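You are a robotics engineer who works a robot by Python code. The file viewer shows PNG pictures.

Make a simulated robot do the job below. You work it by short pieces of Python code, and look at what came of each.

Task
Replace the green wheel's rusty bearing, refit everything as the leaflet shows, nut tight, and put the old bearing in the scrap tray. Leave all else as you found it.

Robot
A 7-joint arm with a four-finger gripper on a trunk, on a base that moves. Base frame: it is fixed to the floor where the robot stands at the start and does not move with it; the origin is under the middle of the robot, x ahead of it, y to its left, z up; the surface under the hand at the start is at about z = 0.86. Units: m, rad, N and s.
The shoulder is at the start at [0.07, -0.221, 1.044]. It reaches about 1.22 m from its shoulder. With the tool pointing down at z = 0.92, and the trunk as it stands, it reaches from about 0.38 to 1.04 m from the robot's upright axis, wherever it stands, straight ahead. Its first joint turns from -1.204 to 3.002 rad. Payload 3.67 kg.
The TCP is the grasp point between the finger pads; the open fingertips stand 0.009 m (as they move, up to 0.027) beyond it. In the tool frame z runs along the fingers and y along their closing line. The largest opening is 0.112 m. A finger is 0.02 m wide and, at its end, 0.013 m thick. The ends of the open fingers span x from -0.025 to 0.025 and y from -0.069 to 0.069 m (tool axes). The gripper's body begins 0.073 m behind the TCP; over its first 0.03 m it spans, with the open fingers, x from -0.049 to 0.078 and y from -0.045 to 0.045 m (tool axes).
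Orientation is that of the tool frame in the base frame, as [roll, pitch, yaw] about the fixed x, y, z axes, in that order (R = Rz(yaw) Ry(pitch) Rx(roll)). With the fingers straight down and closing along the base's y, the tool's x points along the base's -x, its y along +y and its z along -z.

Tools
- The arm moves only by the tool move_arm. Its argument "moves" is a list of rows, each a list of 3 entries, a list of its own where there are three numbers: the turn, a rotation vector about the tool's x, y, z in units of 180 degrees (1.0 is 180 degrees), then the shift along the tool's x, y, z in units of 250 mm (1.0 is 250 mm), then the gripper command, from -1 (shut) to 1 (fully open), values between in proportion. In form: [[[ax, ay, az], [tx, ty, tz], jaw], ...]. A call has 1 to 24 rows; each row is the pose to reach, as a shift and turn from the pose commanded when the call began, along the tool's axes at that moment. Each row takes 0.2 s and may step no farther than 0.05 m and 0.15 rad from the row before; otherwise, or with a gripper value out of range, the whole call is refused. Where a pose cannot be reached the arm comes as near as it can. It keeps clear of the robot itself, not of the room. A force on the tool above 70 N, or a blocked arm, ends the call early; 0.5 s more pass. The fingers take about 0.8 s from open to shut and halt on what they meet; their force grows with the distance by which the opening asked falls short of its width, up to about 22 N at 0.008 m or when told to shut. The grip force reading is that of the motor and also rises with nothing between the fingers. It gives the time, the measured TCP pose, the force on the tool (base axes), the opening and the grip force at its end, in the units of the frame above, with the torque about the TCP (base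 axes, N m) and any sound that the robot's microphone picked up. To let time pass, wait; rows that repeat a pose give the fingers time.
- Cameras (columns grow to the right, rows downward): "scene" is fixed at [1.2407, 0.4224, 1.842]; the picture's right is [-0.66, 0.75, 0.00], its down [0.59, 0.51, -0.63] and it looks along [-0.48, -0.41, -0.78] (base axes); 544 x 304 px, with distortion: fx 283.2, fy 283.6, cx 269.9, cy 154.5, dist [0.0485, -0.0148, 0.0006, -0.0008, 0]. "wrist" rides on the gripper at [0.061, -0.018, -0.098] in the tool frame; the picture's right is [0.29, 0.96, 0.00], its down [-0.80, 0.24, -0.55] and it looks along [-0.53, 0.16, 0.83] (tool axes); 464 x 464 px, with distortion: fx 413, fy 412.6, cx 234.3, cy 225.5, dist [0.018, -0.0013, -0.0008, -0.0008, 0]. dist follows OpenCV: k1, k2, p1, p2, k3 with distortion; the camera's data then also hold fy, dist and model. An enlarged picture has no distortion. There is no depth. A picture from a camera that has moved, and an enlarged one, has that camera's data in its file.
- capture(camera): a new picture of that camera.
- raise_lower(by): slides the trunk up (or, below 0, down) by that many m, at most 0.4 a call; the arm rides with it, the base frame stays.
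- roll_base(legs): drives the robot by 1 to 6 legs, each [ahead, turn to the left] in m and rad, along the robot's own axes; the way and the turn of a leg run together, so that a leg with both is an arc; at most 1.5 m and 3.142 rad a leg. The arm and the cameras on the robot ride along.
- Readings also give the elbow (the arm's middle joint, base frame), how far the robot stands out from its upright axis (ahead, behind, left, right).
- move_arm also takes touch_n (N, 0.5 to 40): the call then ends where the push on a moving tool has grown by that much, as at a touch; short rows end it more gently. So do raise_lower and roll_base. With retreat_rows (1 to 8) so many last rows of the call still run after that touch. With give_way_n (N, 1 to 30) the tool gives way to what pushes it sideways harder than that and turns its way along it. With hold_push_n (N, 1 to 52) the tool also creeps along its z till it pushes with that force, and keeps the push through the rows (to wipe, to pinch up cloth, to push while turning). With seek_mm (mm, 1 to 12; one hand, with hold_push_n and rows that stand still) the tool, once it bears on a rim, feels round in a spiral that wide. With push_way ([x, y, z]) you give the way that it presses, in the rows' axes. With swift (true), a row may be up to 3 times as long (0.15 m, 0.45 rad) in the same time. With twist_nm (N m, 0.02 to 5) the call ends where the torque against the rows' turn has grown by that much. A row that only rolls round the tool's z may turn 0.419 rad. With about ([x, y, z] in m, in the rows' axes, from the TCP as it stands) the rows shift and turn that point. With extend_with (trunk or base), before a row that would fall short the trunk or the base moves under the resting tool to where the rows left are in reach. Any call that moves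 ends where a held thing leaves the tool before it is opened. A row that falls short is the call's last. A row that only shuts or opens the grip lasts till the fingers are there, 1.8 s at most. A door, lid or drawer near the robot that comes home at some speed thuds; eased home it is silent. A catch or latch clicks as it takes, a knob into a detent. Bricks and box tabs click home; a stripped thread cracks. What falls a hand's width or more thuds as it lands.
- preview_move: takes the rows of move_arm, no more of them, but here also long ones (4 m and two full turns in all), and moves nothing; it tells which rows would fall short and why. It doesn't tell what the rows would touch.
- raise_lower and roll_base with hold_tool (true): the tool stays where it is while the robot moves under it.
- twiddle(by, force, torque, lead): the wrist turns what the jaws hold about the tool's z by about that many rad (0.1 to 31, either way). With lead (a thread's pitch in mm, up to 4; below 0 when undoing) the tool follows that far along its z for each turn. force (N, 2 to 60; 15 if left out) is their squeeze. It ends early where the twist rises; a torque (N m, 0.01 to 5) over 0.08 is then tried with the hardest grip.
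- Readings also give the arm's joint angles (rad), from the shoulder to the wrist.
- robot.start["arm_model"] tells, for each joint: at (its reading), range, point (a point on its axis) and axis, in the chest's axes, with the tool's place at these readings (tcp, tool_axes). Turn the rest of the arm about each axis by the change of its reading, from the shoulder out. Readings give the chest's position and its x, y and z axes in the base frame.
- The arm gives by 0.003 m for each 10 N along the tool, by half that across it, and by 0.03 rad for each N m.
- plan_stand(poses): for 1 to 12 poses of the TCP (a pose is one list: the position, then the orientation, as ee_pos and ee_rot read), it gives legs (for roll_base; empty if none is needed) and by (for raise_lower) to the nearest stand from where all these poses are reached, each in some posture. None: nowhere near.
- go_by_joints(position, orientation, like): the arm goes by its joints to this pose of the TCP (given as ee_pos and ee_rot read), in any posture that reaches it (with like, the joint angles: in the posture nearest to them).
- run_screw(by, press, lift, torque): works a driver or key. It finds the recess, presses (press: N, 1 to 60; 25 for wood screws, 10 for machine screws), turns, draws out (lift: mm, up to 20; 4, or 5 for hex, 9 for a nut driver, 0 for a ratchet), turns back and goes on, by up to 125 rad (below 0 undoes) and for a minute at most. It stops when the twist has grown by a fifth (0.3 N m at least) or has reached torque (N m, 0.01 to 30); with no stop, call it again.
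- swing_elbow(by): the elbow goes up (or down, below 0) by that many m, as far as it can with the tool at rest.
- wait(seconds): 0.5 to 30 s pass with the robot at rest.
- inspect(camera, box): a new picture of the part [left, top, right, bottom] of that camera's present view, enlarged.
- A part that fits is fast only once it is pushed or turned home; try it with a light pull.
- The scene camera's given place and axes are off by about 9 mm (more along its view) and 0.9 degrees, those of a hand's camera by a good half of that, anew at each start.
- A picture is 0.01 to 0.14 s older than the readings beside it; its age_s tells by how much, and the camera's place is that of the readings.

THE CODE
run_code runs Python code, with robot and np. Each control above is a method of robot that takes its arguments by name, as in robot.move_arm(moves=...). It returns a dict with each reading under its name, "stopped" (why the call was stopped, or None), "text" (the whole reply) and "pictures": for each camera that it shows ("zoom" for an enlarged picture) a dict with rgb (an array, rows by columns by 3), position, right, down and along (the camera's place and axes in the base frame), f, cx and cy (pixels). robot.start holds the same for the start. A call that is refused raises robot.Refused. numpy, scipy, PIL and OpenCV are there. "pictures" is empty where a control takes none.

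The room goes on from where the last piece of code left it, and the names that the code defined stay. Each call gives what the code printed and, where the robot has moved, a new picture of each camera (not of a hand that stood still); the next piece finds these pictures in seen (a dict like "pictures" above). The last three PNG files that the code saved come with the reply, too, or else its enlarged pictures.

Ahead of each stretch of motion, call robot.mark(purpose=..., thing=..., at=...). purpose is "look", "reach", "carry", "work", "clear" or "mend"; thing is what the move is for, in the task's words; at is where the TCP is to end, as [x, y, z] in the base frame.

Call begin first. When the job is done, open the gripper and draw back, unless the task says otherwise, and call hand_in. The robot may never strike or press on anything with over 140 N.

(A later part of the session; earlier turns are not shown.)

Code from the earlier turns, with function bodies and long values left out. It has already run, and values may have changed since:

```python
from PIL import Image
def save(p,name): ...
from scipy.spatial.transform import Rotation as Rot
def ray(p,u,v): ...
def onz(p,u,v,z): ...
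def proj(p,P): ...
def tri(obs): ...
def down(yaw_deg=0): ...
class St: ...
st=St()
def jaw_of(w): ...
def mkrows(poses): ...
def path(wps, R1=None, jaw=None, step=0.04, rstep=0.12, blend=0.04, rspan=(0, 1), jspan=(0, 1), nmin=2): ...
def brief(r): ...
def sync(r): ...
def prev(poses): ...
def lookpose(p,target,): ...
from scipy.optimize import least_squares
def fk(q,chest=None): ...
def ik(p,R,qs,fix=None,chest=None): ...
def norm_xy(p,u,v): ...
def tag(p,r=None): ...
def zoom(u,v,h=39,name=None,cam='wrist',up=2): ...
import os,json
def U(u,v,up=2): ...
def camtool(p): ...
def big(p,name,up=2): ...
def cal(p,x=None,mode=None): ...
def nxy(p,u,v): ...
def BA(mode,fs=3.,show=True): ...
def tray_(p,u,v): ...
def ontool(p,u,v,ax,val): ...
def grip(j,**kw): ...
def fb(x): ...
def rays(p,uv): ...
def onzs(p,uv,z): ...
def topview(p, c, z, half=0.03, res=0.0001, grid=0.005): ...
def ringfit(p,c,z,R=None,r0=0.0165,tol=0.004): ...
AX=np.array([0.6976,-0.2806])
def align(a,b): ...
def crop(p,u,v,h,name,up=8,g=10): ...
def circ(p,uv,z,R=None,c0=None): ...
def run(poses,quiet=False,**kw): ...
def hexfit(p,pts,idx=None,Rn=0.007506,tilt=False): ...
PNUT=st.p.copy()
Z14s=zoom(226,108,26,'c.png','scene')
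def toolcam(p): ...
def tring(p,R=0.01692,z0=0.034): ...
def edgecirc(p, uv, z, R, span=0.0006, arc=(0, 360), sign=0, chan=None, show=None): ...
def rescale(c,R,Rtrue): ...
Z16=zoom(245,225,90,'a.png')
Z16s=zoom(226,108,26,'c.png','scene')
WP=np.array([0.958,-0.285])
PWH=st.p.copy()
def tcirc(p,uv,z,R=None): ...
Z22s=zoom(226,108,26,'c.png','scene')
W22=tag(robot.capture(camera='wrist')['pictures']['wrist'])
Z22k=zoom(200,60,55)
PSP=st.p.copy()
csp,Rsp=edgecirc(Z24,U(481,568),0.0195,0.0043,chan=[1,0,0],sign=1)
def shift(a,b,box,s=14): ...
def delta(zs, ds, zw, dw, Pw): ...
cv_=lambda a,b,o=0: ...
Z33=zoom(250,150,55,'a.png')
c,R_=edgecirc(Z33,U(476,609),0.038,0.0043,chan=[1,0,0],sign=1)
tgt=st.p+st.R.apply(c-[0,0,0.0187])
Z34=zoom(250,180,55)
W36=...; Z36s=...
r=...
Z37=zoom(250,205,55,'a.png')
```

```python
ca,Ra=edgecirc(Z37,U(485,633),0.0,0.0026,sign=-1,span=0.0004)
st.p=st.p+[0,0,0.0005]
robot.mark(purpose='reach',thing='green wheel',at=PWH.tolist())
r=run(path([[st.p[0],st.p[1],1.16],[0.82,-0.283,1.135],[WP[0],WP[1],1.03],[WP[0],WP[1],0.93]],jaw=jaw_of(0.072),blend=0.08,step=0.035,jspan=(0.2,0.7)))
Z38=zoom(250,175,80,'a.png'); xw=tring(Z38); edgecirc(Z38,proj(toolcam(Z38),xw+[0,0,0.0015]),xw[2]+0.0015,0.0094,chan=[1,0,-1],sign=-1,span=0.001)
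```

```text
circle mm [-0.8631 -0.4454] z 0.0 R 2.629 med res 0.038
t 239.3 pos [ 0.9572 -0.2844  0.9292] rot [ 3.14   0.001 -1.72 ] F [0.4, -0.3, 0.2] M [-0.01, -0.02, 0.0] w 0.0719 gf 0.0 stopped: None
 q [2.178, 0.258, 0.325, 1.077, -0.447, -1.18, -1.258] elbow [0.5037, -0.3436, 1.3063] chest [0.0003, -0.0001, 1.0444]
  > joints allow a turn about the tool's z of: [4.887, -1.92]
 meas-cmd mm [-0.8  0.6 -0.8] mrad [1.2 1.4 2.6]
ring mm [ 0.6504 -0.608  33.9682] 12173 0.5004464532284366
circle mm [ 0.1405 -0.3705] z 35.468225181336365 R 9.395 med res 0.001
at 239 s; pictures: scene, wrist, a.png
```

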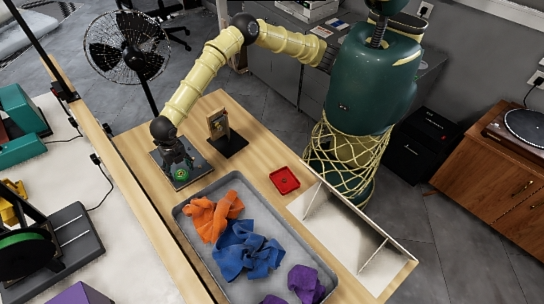

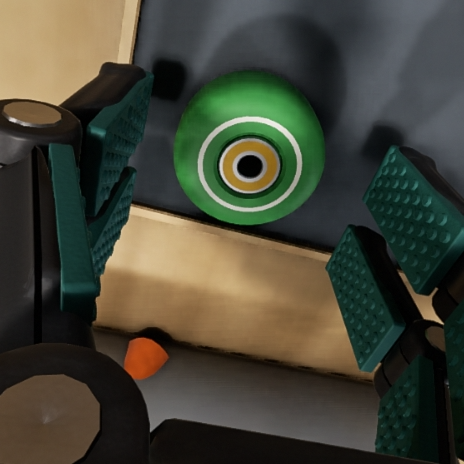

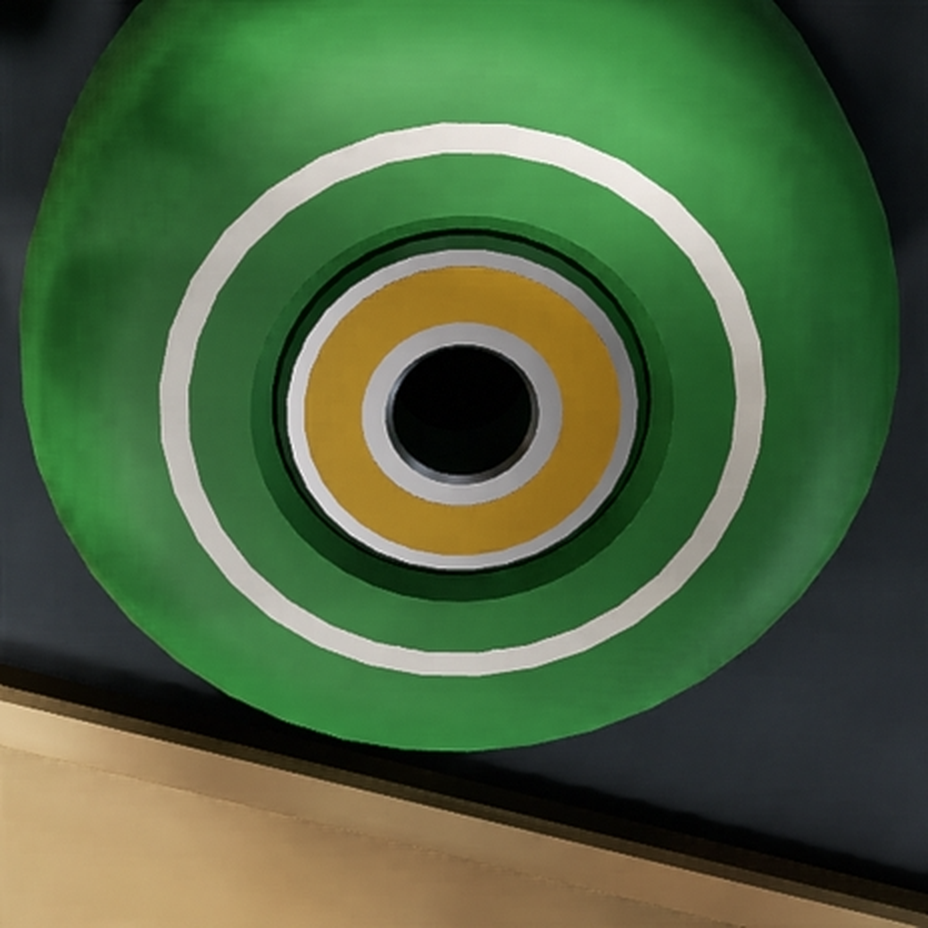

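```python
tgt=st.p+st.R.apply(xw-[-0.0002,0,0.004]); print(tgt)
r=run(path([tgt],jaw=jaw_of(0.066),step=0.012)+[(tgt,st.R,-1.0)])
assert 0.05<r['gripper_width']<0.056
robot.mark(purpose='carry',thing='green wheel onto the axle',at=[AX[0],AX[1],1.074])
r=run(path([[tgt[0],tgt[1],1.03],[0.81,-0.283,1.14],[AX[0],AX[1],1.15],[AX[0],AX[1],1.124]],blend=0.08,step=0.03))
Z39=zoom(245,225,90,'a.png'); Z39s=zoom(226,108,26,'c.png','scene'); W39=tag(robot.capture(camera='wrist')['pictures']['wrist'])
xh2=tring(Z39,z0=0.004); cb2,Rb2=edgecirc(Z39,proj(toolcam(Z39),xh2+[0,0,0.0015]),xh2[2]+0.0015,0.0094,chan=[1,0,-1],sign=-1,span=0.001)
for f in sorted(os.listdir('pics')):
    if f.endswith('wrist.json'):
        j=json.load(open('pics/'+f))
        if np.linalg.norm(np.array(j['position'])-W39['position'])<0.005: print(f,j['position'])
```

```text
[ 0.9585 -0.2859  0.9   ]
t 241.4 pos [ 0.9581 -0.2853  0.9012] rot [ 3.137  0.001 -1.718] F [-0.8, 0.0, -0.5] M [0.05, 0.02, 0.04] w 0.0528 gf 21.5 stopped: None
 q [2.15, 0.26, 0.319, 1.086, -0.449, -1.145, -1.258] elbow [0.5136, -0.3462, 1.2929] chest [0.0004, -0.0003, 1.0444]
  > joints allow a turn about the tool's z of: [4.887, -1.92]
 meas-cmd mm [-0.3724  0.6326  1.1682] mrad [1.7 4.4 4.6]
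t 245.8 pos [ 0.6967 -0.2807  1.1237] rot [ 3.137  0.001 -1.718] F [0.2, -0.4, -1.2] M [0.02, 0.02, -0.01] w 0.0528 gf 21.9 stopped: None
 q [2.82, 0.379, 0.243, 1.747, -0.463, -1.192, -1.112] elbow [0.2564, -0.4077, 1.4937] chest [-0.0002, 0.0, 1.0456]
  > joints allow a turn about the tool's z of: [2.793, -2.269]
 meas-cmd mm [-0.9 -0.1 -0.3] mrad [1.7 4.4 4.6]
ring mm [-0.7886  0.0854  4.0785] 12680 0.6348446374923663
circle mm [-1.3327  0.3529] z 5.578478133747322 R 9.411 med res 0.001
147_wrist.json [0.7068, -0.3447, 1.2243]
243_wrist.json [0.7083, -0.3455, 1.2229]
at 246 s; pictures: scene, wrist, a.png, c.png
```

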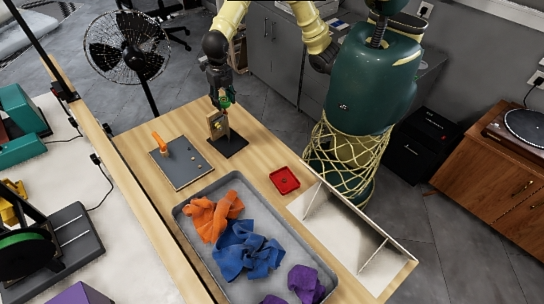

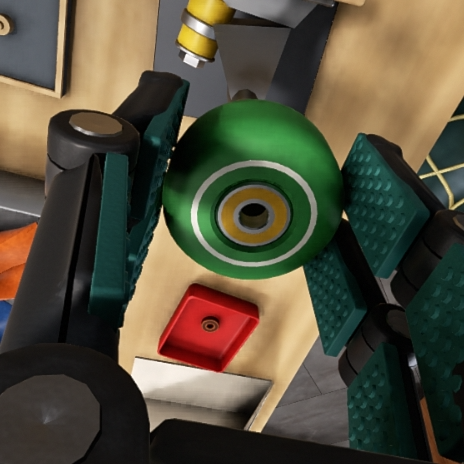

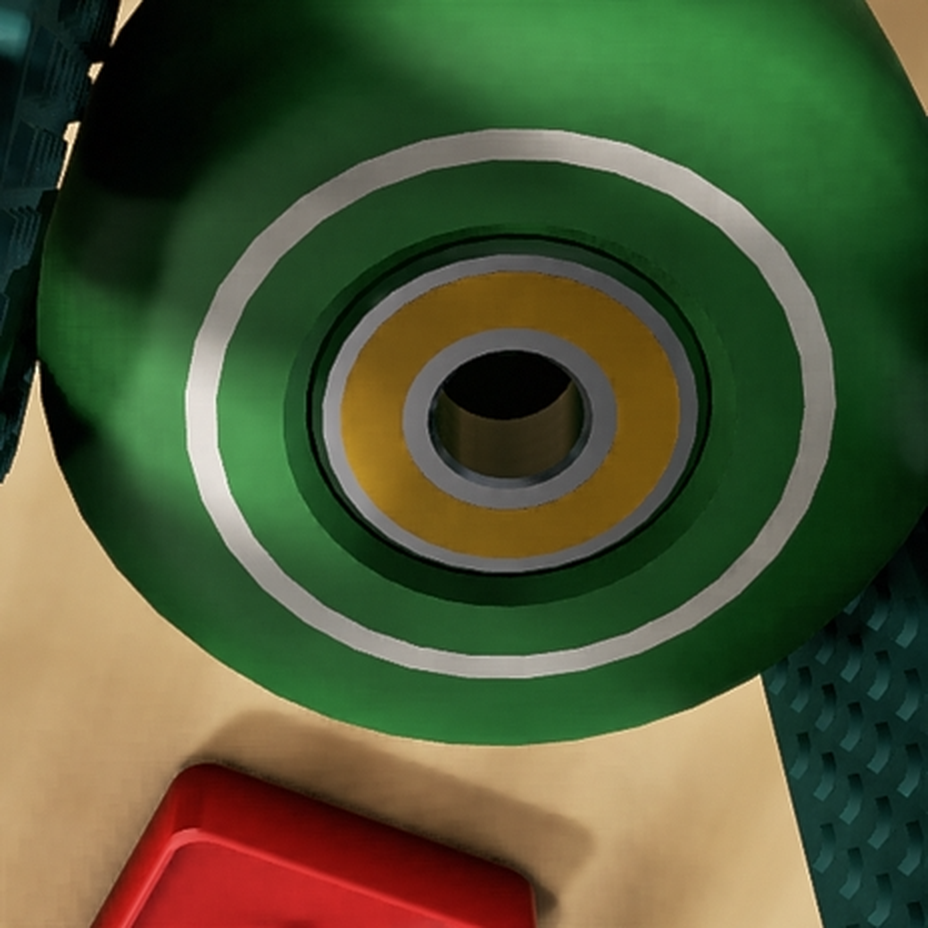

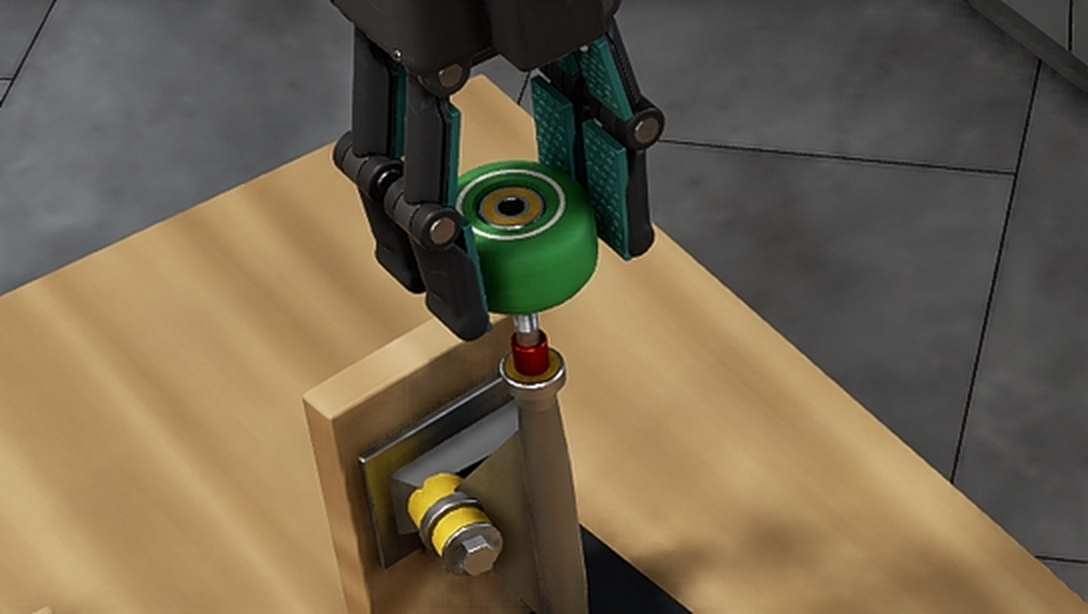

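```python
W16=dict(W39); W16['rgb']=np.array(Image.open('pics/147_wrist.png').convert('RGB')); W16['tp']=Z16['tp']; W16['tR']=Z16['tR']
def delta6(Wa,Wb,feats,Sa,Sb,sfe):
    qa=cal(Wa); ob=[]
    for box,z in feats:
        s,c=shift(Wa,Wb,box,8); uv=((box[0]+box[2])/2,(box[1]+box[3])/2); ob.append((onz(qa,*uv,z),np.array(uv)+s)); print(box,s,round(c,3))
    so=[]; qs=cal(Sa)
    for box,Pt in sfe:
        s,c=shift(Sa,Sb,box,8); so.append((np.array(Pt),s)); print('scene',box,s,round(c,3))
    def f(x):
        w=dict(Wa); w['tp']=Wa['tp']+x[:3]; w['tR']=Rot.from_rotvec(x[3:])*Wa['tR']; q=cal(w)
        e=[(proj(q,P)-uv)/0.15 for P,uv in ob]+[(proj(qs,w['tp']+w['tR'].apply(Pt))-proj(qs,Wa['tp']+Wa['tR'].apply(Pt))-s)/0.2 for Pt,s in so]
        return np.r_[np.concatenate(e),x[3:]/0.005]
    s=least_squares(f,np.zeros(6),x_scale=0.001); print('delta mm/mrad',s.x*1000,'sd',np.sqrt(np.diag(np.linalg.inv(s.jac.T@s.jac)))*1000,'cost',s.cost); return s.x
x=delta6(W16,W39,[((175,25,222,68),0.965),((236,82,262,97),1.0),((125,345,150,370),0.862),((52,84,78,106),0.871),((258,368,285,392),0.862)],Z16s,Z39s,[((311,55,332,76),[-0.025,0.04,-0.025]),((210,106,229,126),[-0.025,-0.04,-0.025])])
print(shift(Z16s,Z39s,(234,88,280,122)))
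print('axle shift in tool',-st.R.inv().apply(x[:3])*1000)
```

```text
(175, 25, 222, 68) [-2.2821  1.8039] 0.98
(236, 82, 262, 97) [-2.7054  1.5989] 0.947
(125, 345, 150, 370) [-2.1406  1.1895] 0.868
(52, 84, 78, 106) [-2.8009  0.9825] 0.985
(258, 368, 285, 392) [-2.3122  0.8242] 0.975
scene (311, 55, 332, 76) [ 0.7324 -1.777 ] 0.867
scene (210, 106, 229, 126) [ 0.9937 -1.0661] 0.98
delta mm/mrad [-1.0351 -0.7013  0.1354 -2.6442  2.6043  2.7925] sd [0.0935 0.0779 0.1535 0.4708 0.5685 0.3633] cost 16.31253095374467
(array([ 1.052 , -1.1018]), 0.9380456209182739)
axle shift in tool [-0.8498 -0.9171  0.1354]
at 246 s; pictures: none, as the robot has not moved
```

```python
p1=st.p+st.R.apply([-0.00055,-0.001,0])
r=run(path([p1-[0,0,0.006],[p1[0],p1[1],1.0845]],step=0.004,blend=0.003),touch_n=6)
Z40=zoom(255,215,60,'a.png'); Z40s=zoom(226,108,26,'c.png','scene')
```

```text
t 248.9 pos [ 0.6977 -0.2808  1.085 ] rot [ 3.137  0.001 -1.718] F [-1.5, -1.4, -0.2] M [-0.02, 0.03, -0.01] w 0.0528 gf 21.2 stopped: None
 q [2.787, 0.379, 0.23, 1.789, -0.48, -1.119, -1.098] elbow [0.2748, -0.4057, 1.4913] chest [-0.0005, -0.0001, 1.0456]
  > joints allow a turn about the tool's z of: [2.793, -2.269]
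 meas-cmd mm [-0.9717 -0.5924  0.5   ] mrad [1.7 4.4 4.6]
at 249 s; pictures: scene, wrist, a.png, c.png
```

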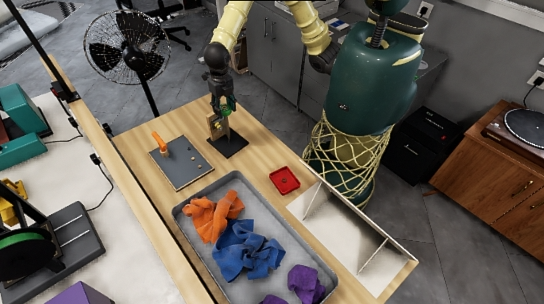

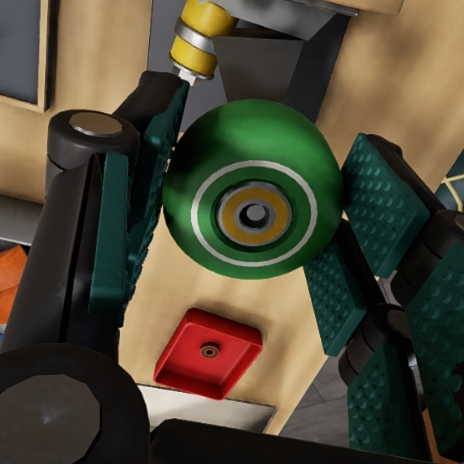

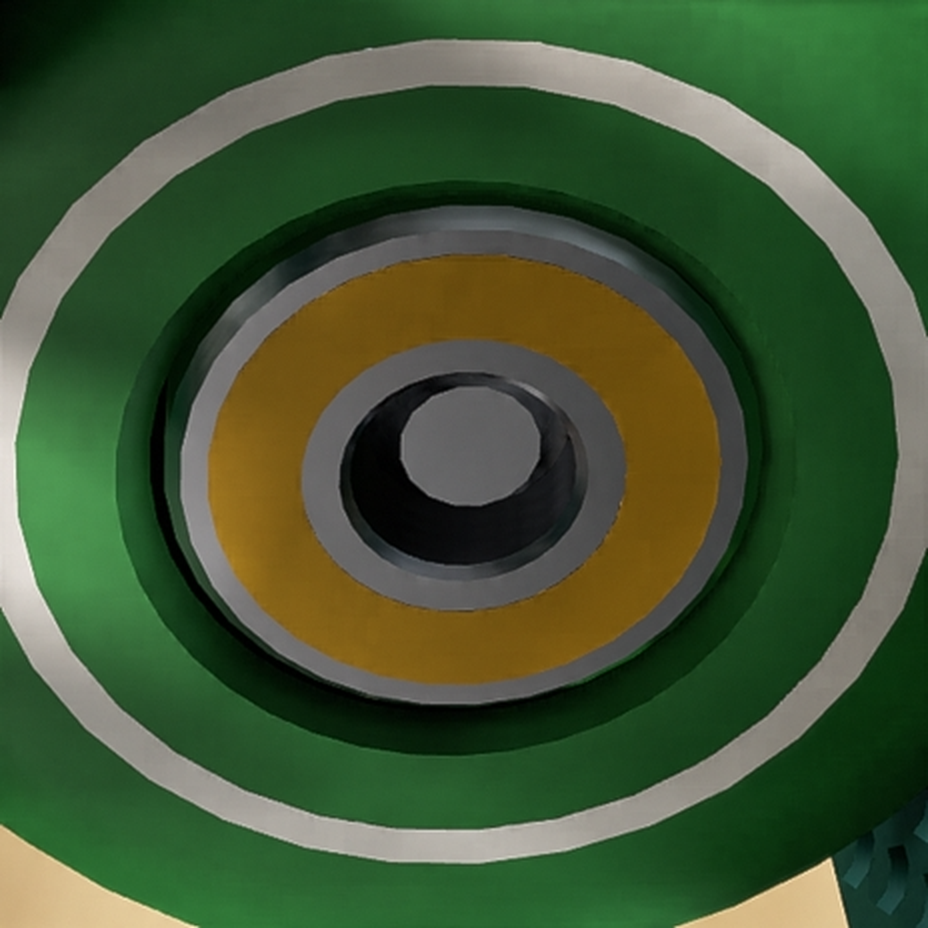

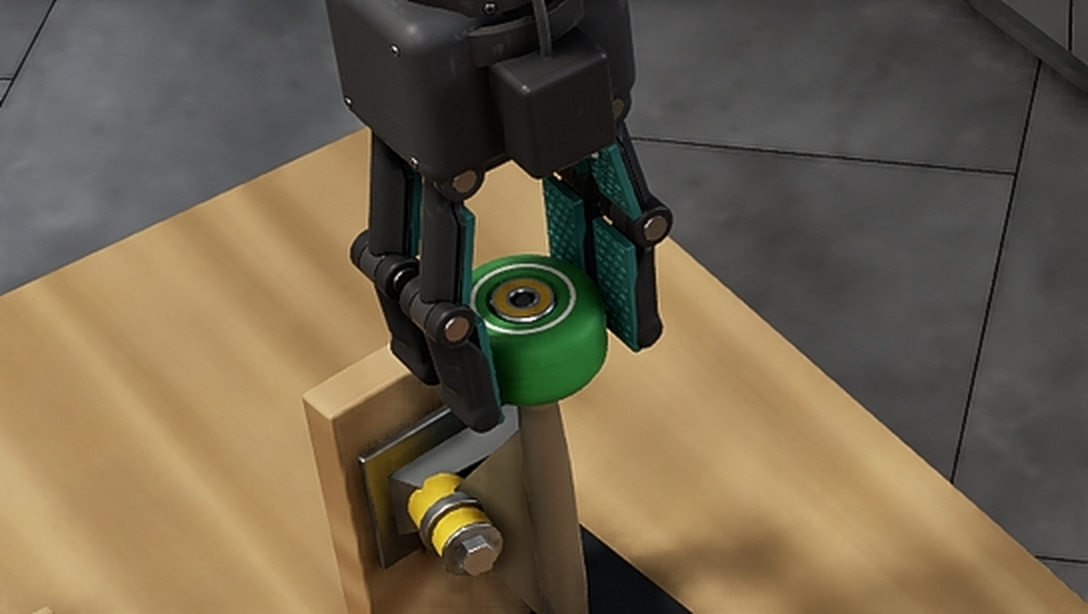

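```python
xr=tring(Z40,z0=0.004); ca,Ra=edgecirc(Z40,U(470,446),0.0058,0.0026,sign=-1,span=0.0004); cb3,Rb3=edgecirc(Z40,U(464,470),0.0056,0.0094,chan=[1,0,-1],sign=-1); print(rescale(cb3,Rb3,0.00941)*1000)
```

```text
ring mm [-0.9099  0.1895  4.2862] 26594 0.6276988972816379
circle mm [-0.047   0.5177] z 5.8 R 2.593 med res 0.02
circle mm [-1.3292  0.6699] z 5.6 R 9.458 med res 0.039
[-1.0333  0.5511  5.0944]
at 249 s; pictures: none, as the robot has not moved
```

```python
p1=st.p+st.R.apply([0.0009,0.00055,0])
r=run([(p1-[0,0,0.0003],st.R,-1.0)]+[(np.r_[p1[:2],z],st.R,-1.0) for z in np.linspace(1.083,1.0705,8)],touch_n=7)
Z41=zoom(255,215,60,'a.png'); Z41s=zoom(226,108,26,'c.png','scene')
xr=tring(Z41,z0=0.004); cb3,Rb3=edgecirc(Z41,proj(toolcam(Z41),xr+[0,0,0.0015]),xr[2]+0.0015,0.0094,chan=[1,0,-1],sign=-1,arc=(-150,110),span=0.001); print(rescale(cb3,Rb3,0.00941)*1000)
```

```text
t 250.8 pos [ 0.6972 -0.2817  1.074 ] rot [ 3.138  0.001 -1.718] F [-0.9, 0.8, 6.1] M [0.0, 0.02, -0.04] w 0.0528 gf 21.7 stopped: None
 q [2.779, 0.38, 0.225, 1.801, -0.485, -1.096, -1.096] elbow [0.2766, -0.4047, 1.4879] chest [-0.0002, -0.0002, 1.044]
  > joints allow a turn about the tool's z of: [2.793, -2.269]
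 meas-cmd mm [-0.7919 -0.686   3.5   ] mrad [1.5 3.4 4.6]
ring mm [-0.9036  0.1873  4.2758] 26464 0.6245793718354166
circle mm [-0.9243  0.43  ] z 5.775833245096153 R 9.448 med res 0.001
[-0.6877  0.3353  5.368 ]
at 251 s; pictures: scene, wrist, a.png, c.png
```

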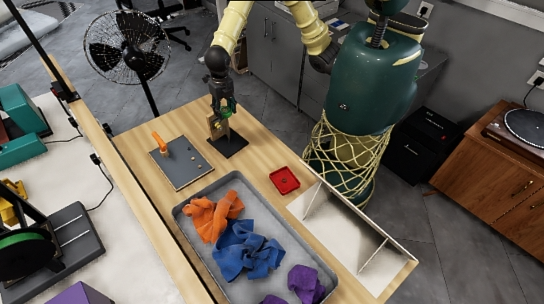

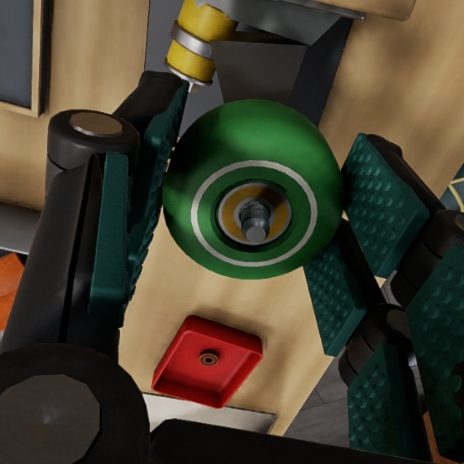

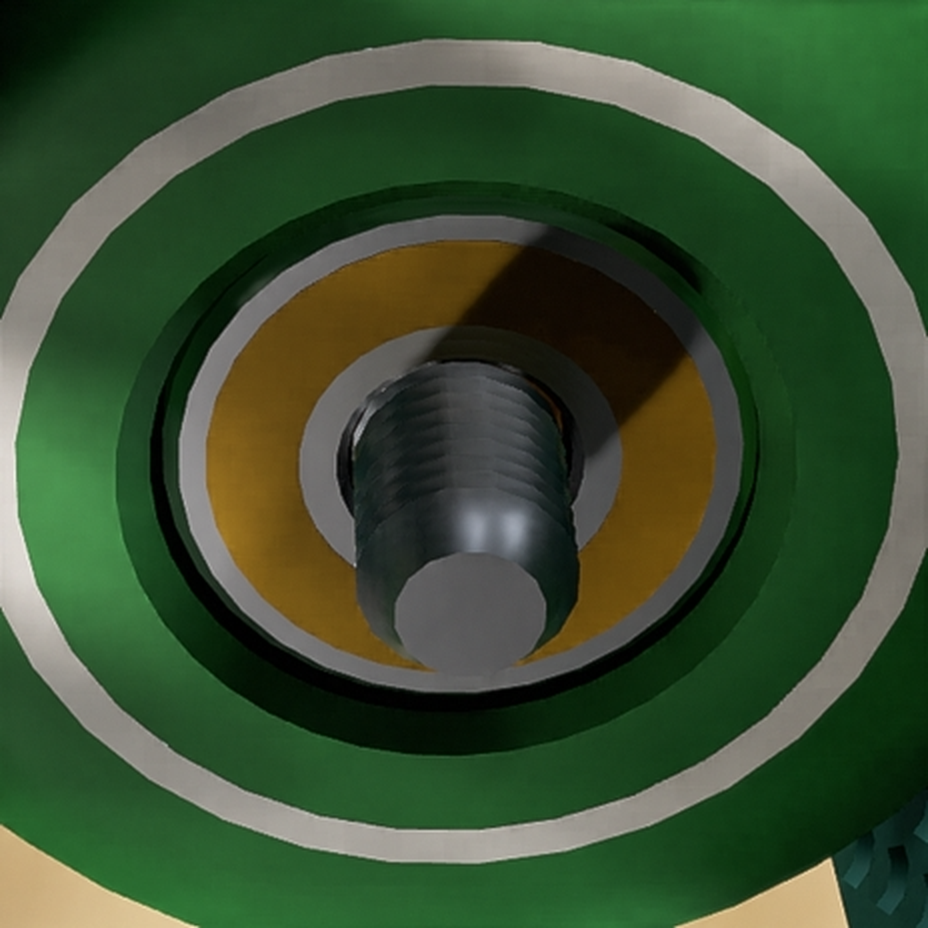

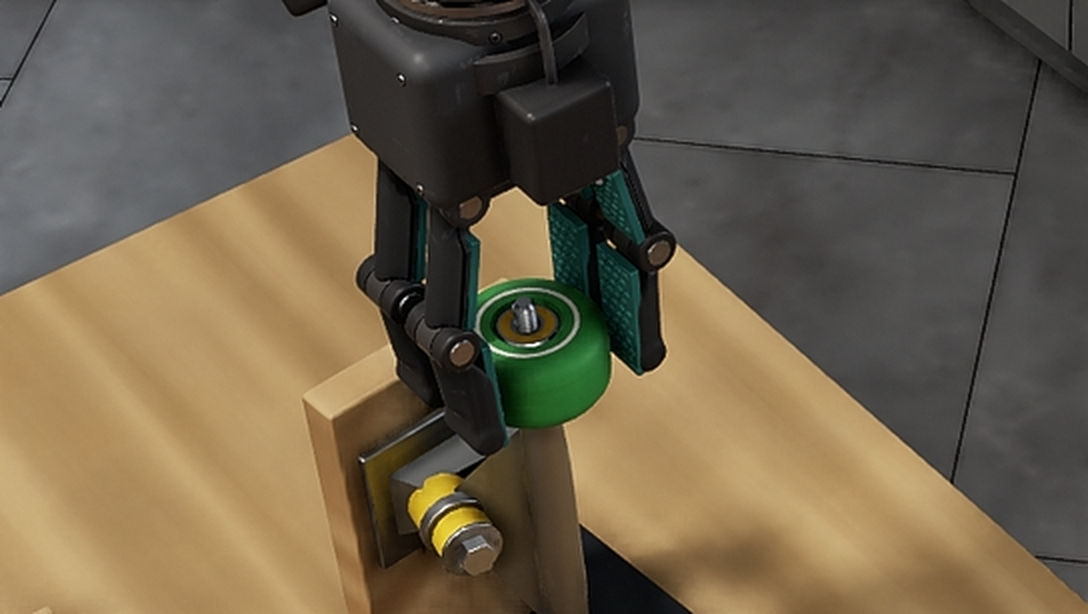

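```python
robot.mark(purpose='clear',thing='green wheel',at=[AX[0],AX[1],1.13])
r=run([(st.p+[0,0,0.0015],st.R,jaw_of(0.07)),(st.p+[0,0,0.0015],st.R,jaw_of(0.074))])
st.p=st.p+[-0.0006,-0.0003,0.0007]
robot.mark(purpose='reach',thing='nut',at=PNUT.tolist())
r=run(path([[st.p[0],st.p[1],1.165],[PNUT[0],PNUT[1],1.14],[PNUT[0],PNUT[1],0.917]],jaw=jaw_of(0.028),blend=0.09,step=0.035,jspan=(0.3,0.7)))
Z42=zoom(250,160,55,'a.png'); Z42s=zoom(226,108,26,None,'scene')
Image.fromarray(np.hstack([Z14s['rgb'][125:225,215:315],Z42s['rgb'][125:225,215:315]])).resize((1600,800),Image.LANCZOS).save('c.png')
```

```text
t 251.5 pos [ 0.6972 -0.2807  1.0721] rot [ 3.137  0.001 -1.718] F [-0.2, 0.9, 0.0] M [-0.01, 0.02, -0.01] w 0.0741 gf 0.0 stopped: None
 q [2.779, 0.38, 0.225, 1.803, -0.485, -1.094, -1.096] elbow [0.2766, -0.4047, 1.4879] chest [0.0001, -0.0003, 1.0438]
  > joints allow a turn about the tool's z of: [2.793, -2.269]
 meas-cmd mm [-0.7919  0.314   0.1   ] mrad [1.7 4.4 4.6]
t 255.5 pos [ 0.8433 -0.385   0.9156] rot [-3.141  0.    -1.723] F [0.7, 0.1, 0.1] M [0.0, 0.0, 0.01] w 0.0278 gf 0.1 stopped: None
 q [2.382, 0.438, 0.211, 1.454, -0.552, -1.014, -1.253] elbow [0.4226, -0.4342, 1.3657] chest [0.0003, -0.0004, 1.0436]
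  > joints allow a turn about the tool's z of: [5.236, -1.92]
 meas-cmd mm [-0.5  0.1 -1.4] mrad [-0.1 -0.6 -0.4]
at 256 s; pictures: scene, wrist, a.png, c.png
```

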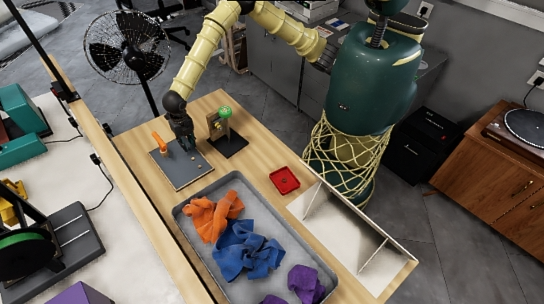

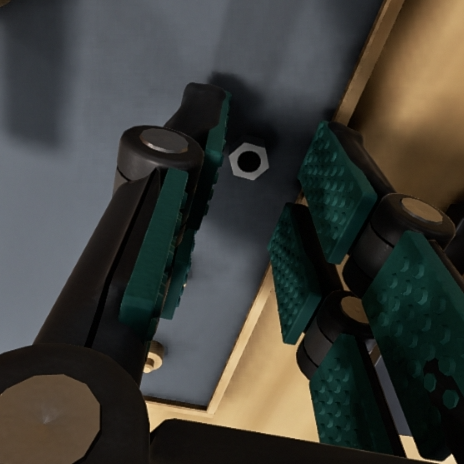

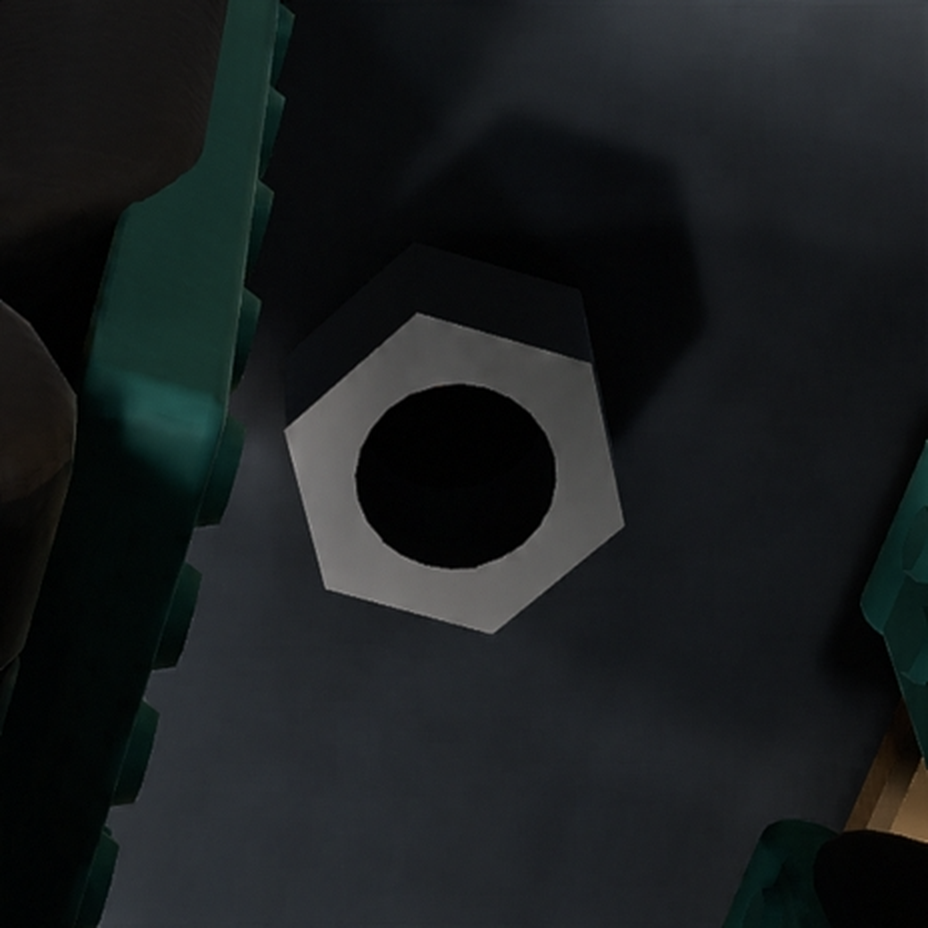

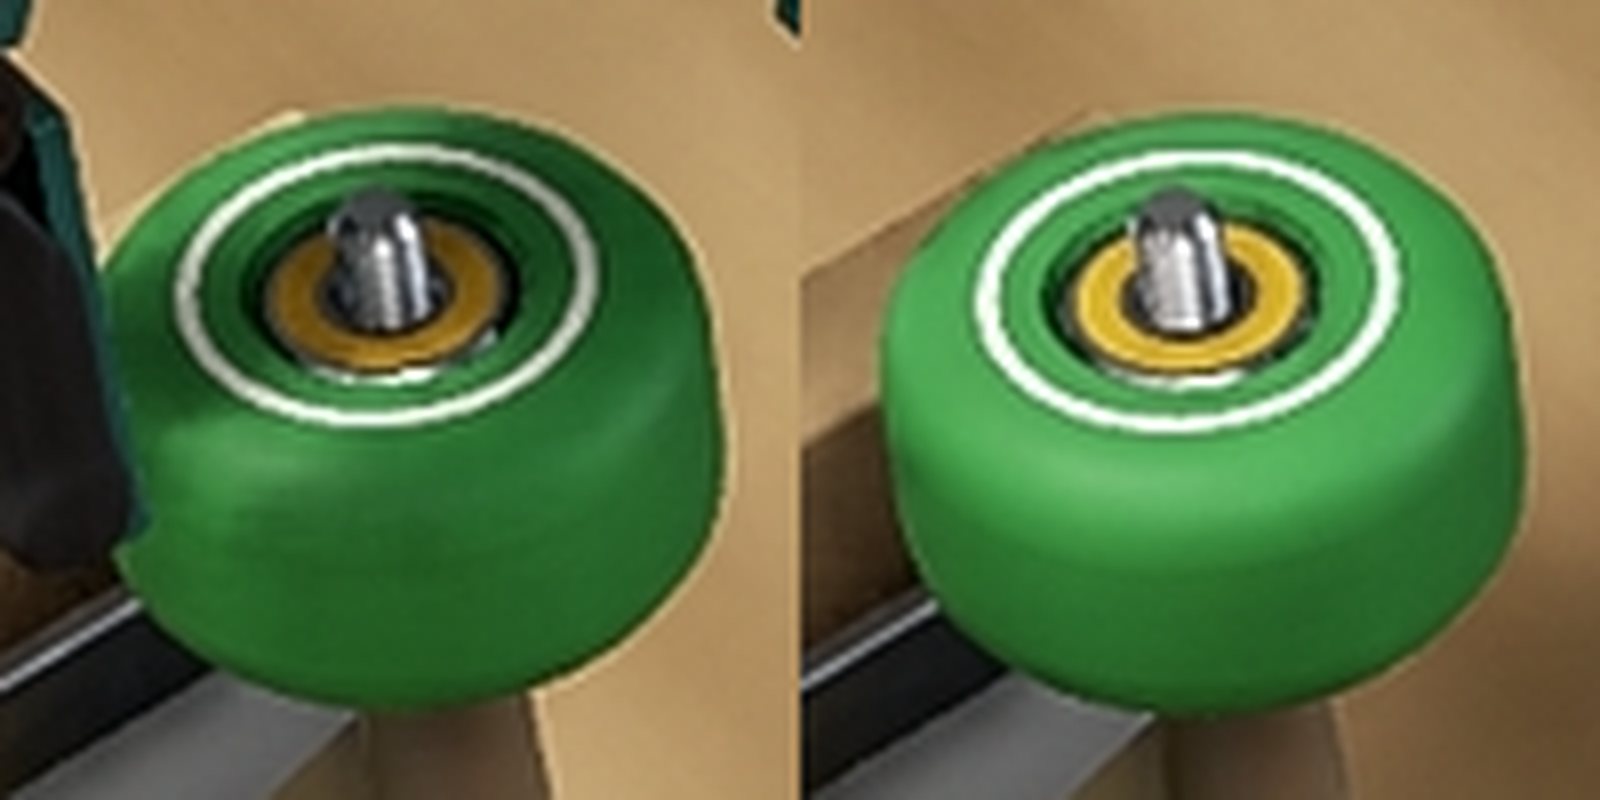

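```python
xn=hexfit(Z42,[U(*a) for a in[(418,312),(284,431),(326,589),(493,634),(625,525),(591,363)]])
tgt=st.p+st.R.apply(xn[:3]-[-0.0001,-0.00015,0.0211]); print(tgt)
r=run(path([tgt],jaw=jaw_of(0.021),step=0.008)); Z43=zoom(245,185,55,'b.png')
r=grip(-1.0)
assert 0.008<r['gripper_width']<0.0105
robot.mark(purpose='carry',thing='nut onto the axle',at=[AX[0],AX[1],1.104])
pl=[(tgt+[0,0,0.003],st.R,-1.0)]+path([[tgt[0],tgt[1],1.14],[AX[0],AX[1],1.155],[AX[0],AX[1],1.1157]],blend=0.09,step=0.035)[1:]
r=run(pl)
Z44s=zoom(226,108,26,'c.png','scene'); Z44=zoom(250,150,55,'a.png',up=1); W44=tag(robot.capture(camera='wrist')['pictures']['wrist']); Z44k=zoom(200,60,55)
x=delta6(W36,W44,[((175,25,218,68),0.965),((142,98,165,120),0.871),((48,86,74,110),0.871),((262,380,288,402),0.862),((325,2,350,22),1.023)],Z36s,Z44s,[((250,22,302,50),[-0.045,0,-0.08]),((215,38,240,60),[-0.025,-0.02,-0.07])])
```

```text
hex centre mm [ 0.1017 -0.4399 39.6033] corner deg 30.299220917477896 tilt [] rms 0.02662709465327101
[ 0.8441 -0.3853  0.8985]
t 256.6 pos [ 0.8449 -0.3857  0.8988] rot [-3.141  0.    -1.722] F [-0.6, -1.0, -0.2] M [0.0, 0.04, -0.04] w 0.0222 gf 0.0 stopped: None
 q [2.363, 0.438, 0.208, 1.459, -0.555, -0.99, -1.251] elbow [0.4271, -0.4349, 1.3571] chest [0.0002, -0.0001, 1.0458]
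  > joints allow a turn about the tool's z of: [5.236, -1.92]
 meas-cmd mm [ 0.8439 -0.3568  0.3033] mrad [-0.1 -0.6  0.6]
t 257.4 pos [ 0.8451 -0.3862  0.8985] rot [-3.141  0.001 -1.723] F [-0.2, 0.3, 0.8] M [0.0, -0.04, 0.01] w 0.0091 gf 21.8 stopped: None
 q [2.363, 0.438, 0.208, 1.459, -0.555, -0.99, -1.251] elbow [0.4293, -0.4359, 1.3551] chest [0.0002, -0.0001, 1.0458]
  > mean force: [-0.15, -0.06, 0.02]
  > joints allow a turn about the tool's z of: [5.236, -1.92]
 meas-cmd mm [ 1.0439 -0.8568  0.0033] mrad [ 0.9 -0.7 -0.4]
t 261.2 pos [ 0.6989 -0.2801  1.1149] rot [ 3.14   0.    -1.723] F [0.1, 0.7, -0.4] M [0.0, -0.01, 0.02] w 0.0091 gf 21.7 stopped: None
 q [2.813, 0.377, 0.239, 1.758, -0.466, -1.171, -1.105] elbow [0.2591, -0.4072, 1.4923] chest [-0.0, -0.0001, 1.046]
  > joints allow a turn about the tool's z of: [2.793, -2.269]
 meas-cmd mm [ 1.3  0.5 -0.8] mrad [ 0.2  1.6 -0.4]
(175, 25, 218, 68) [0.997  2.8716] 0.989
(142, 98, 165, 120) [1.1993 2.1768] 0.985
(48, 86, 74, 110) [1.2461 2.8426] 0.987
(262, 380, 288, 402) [ 4.7807 -1.0296] 0.917
(325, 2, 350, 22) [0.1725 2.7667] 0.983
scene (250, 22, 302, 50) [0.1456 0.2622] 0.9
scene (215, 38, 240, 60) [-1.3317  0.6994] 0.907
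delta mm/mrad [ -0.6049  -1.6495  -2.5333   7.1484  -6.851  -11.2382] sd [0.0928 0.071  0.1822 0.5898 0.5398 0.3754] cost 106.7962561250031
at 261 s; pictures: scene, wrist, b.png, c.png, a.png
```

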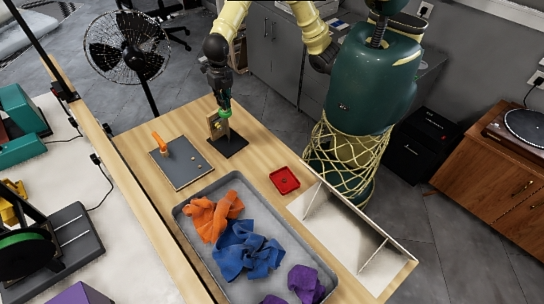

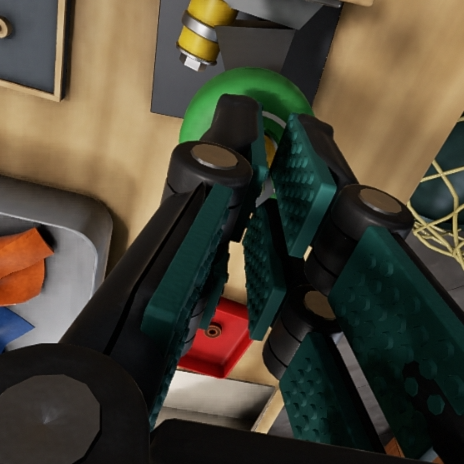

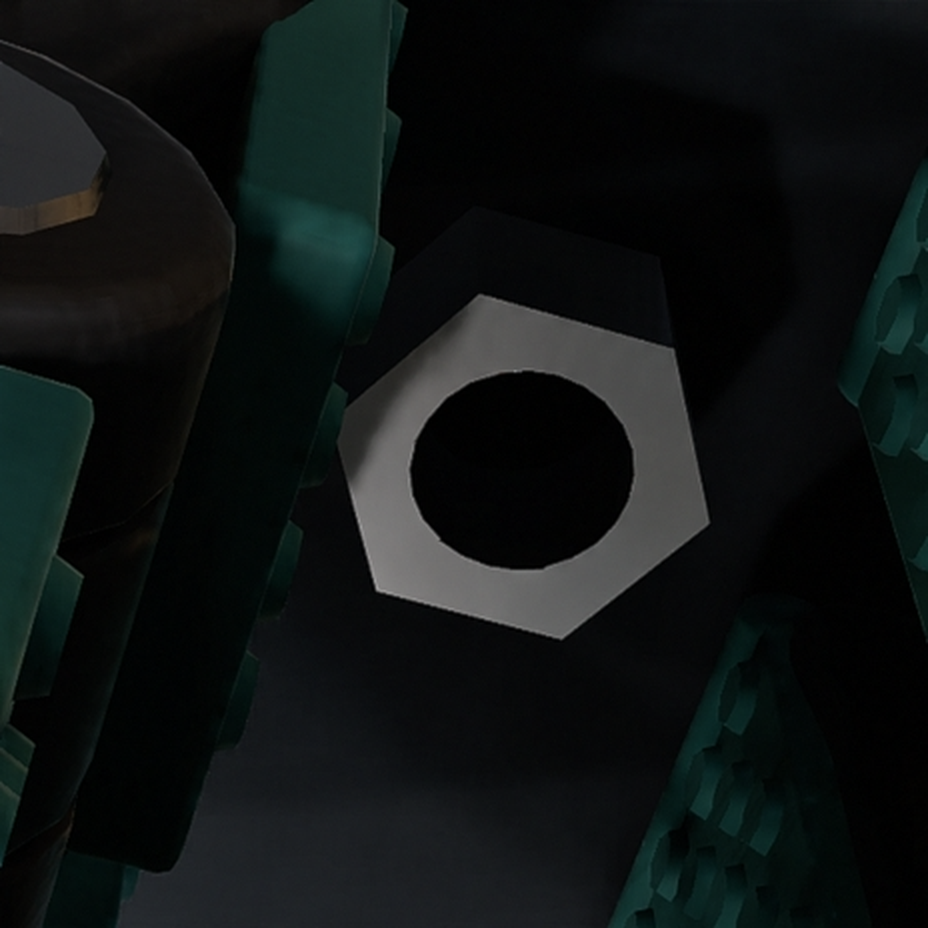

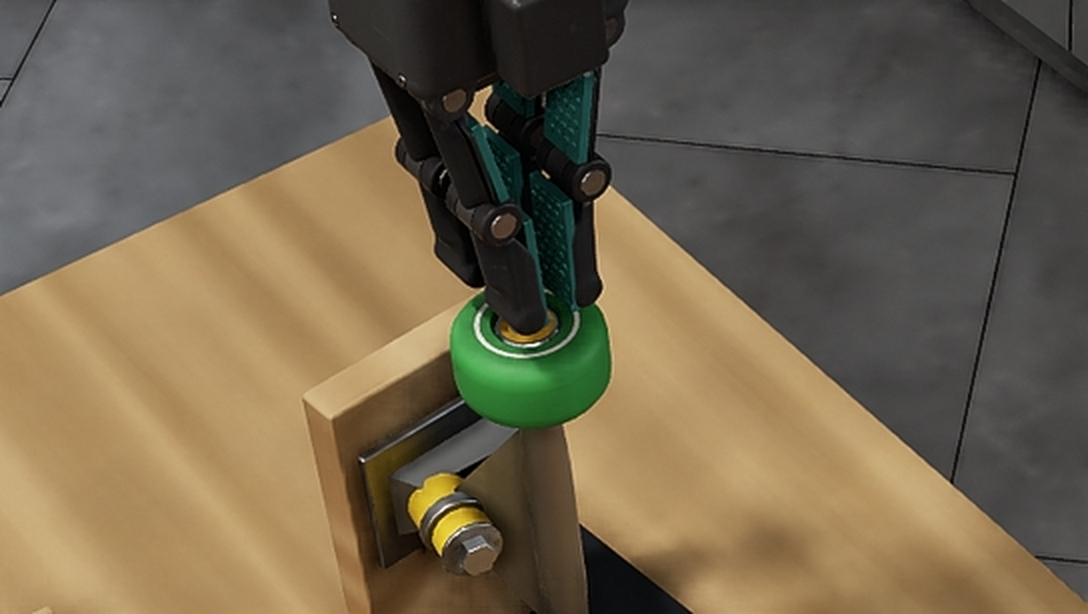

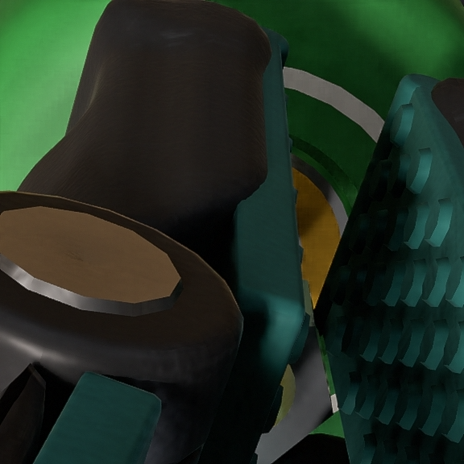

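```python
x=delta6(W36,W44,[((175,25,218,68),0.965),((142,98,165,120),0.871),((48,86,74,110),0.871),((203,323,223,343),0.87),((325,2,350,22),1.023)],Z36s,Z44s,[((250,22,302,46),[-0.045,0,-0.08]),((190,25,212,46),[-0.025,-0.04,-0.08])])
print('axle shift in tool',-st.R.inv().apply(x[:3])*1000)
for z in(0.0445,0.0455,0.0465):
    print(z,tcirc(Z44,[(287,68),(310,74),(335,85),(365,104),(384,122)],z,0.01775),tcirc(Z44,[(288,88),(320,98),(352,118),(378,141),(333,395)],z,0.0161),tcirc(Z44,[(296,169),(315,184),(330,203),(339,228)],z+0.0015,0.0094))
hexfit(Z43,[U(*a) for a in[(480,293),(377,591),(563,639),(711,522),(674,348)]],[0,2,3,4,5])
```

```text
(175, 25, 218, 68) [0.997  2.8716] 0.989
(142, 98, 165, 120) [1.1993 2.1768] 0.985
(48, 86, 74, 110) [1.2461 2.8426] 0.987
(203, 323, 223, 343) [1.8133 1.7589] 0.784
(325, 2, 350, 22) [0.1725 2.7667] 0.983
scene (250, 22, 302, 46) [0.0383 0.197 ] 0.925
scene (190, 25, 212, 46) [-1.1969  0.1868] 0.91
delta mm/mrad [ 0.1338 -0.7947 -0.533  -2.4849 -3.0461 -4.1398] sd [0.0972 0.0784 0.1998 0.6571 0.5451 0.4375] cost 16.94712101011041
axle shift in tool [-0.7653  0.2525 -0.533 ]
0.0445 (array([-0.4433,  0.1863]), 17.75, 0.035) (array([-0.2673,  0.1156]), 16.1, 0.074) (array([-0.1768,  0.4132]), 9.4, 0.032)
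0.0455 (array([-0.7322,  0.3806]), 17.75, 0.034) (array([-0.607 ,  0.4509]), 16.1, 0.051) (array([-0.5309,  0.6208]), 9.4, 0.03)
0.0465 (array([-1.021 ,  0.5748]), 17.75, 0.032) (array([-0.9461,  0.7872]), 16.1, 0.035) (array([-0.885 ,  0.8283]), 9.4, 0.029)
hex centre mm [ 0.1315 -0.0836 21.4707] corner deg 30.293780530006735 tilt [] rms 0.018524815018591677
at 261 s; pictures: none, as the robot has not moved
```

```python
st.p=st.p-st.R.apply([-0.0006,0.0005,0])
r=run(path([[AX[0],AX[1],1.112],[AX[0],AX[1],1.100]],step=0.0018,blend=0.002),touch_n=3.5)
Z45=zoom(245,185,55,'a.png'); Z45s=zoom(226,108,26,'c.png','scene')
```

```text
t 263.7 pos [ 0.6982 -0.2806  1.1034] rot [ 3.14  -0.002 -1.723] F [-1.8, -2.7, 0.8] M [-0.1, 0.04, 0.01] w 0.0091 gf 22.0 stopped: stopped in row 10: the force on the tool changed by as much as was asked; the commanded pose now lies on the row's line, as far along as the tool got
 q [2.805, 0.375, 0.234, 1.772, -0.473, -1.148, -1.1] elbow [0.263, -0.4011, 1.4951] chest [-0.0, -0.0002, 1.046]
  > joints allow a turn about the tool's z of: [2.793, -2.269]
  > stopped in row 10: the force on the tool changed by as much as was asked; the commanded pose now lies on the row's line, as far along as the tool got
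 meas-cmd mm [ 0.6     0.     -0.0164] mrad [-1.7  1.9 -0.4]
at 264 s; pictures: scene, wrist, a.png, c.png
```

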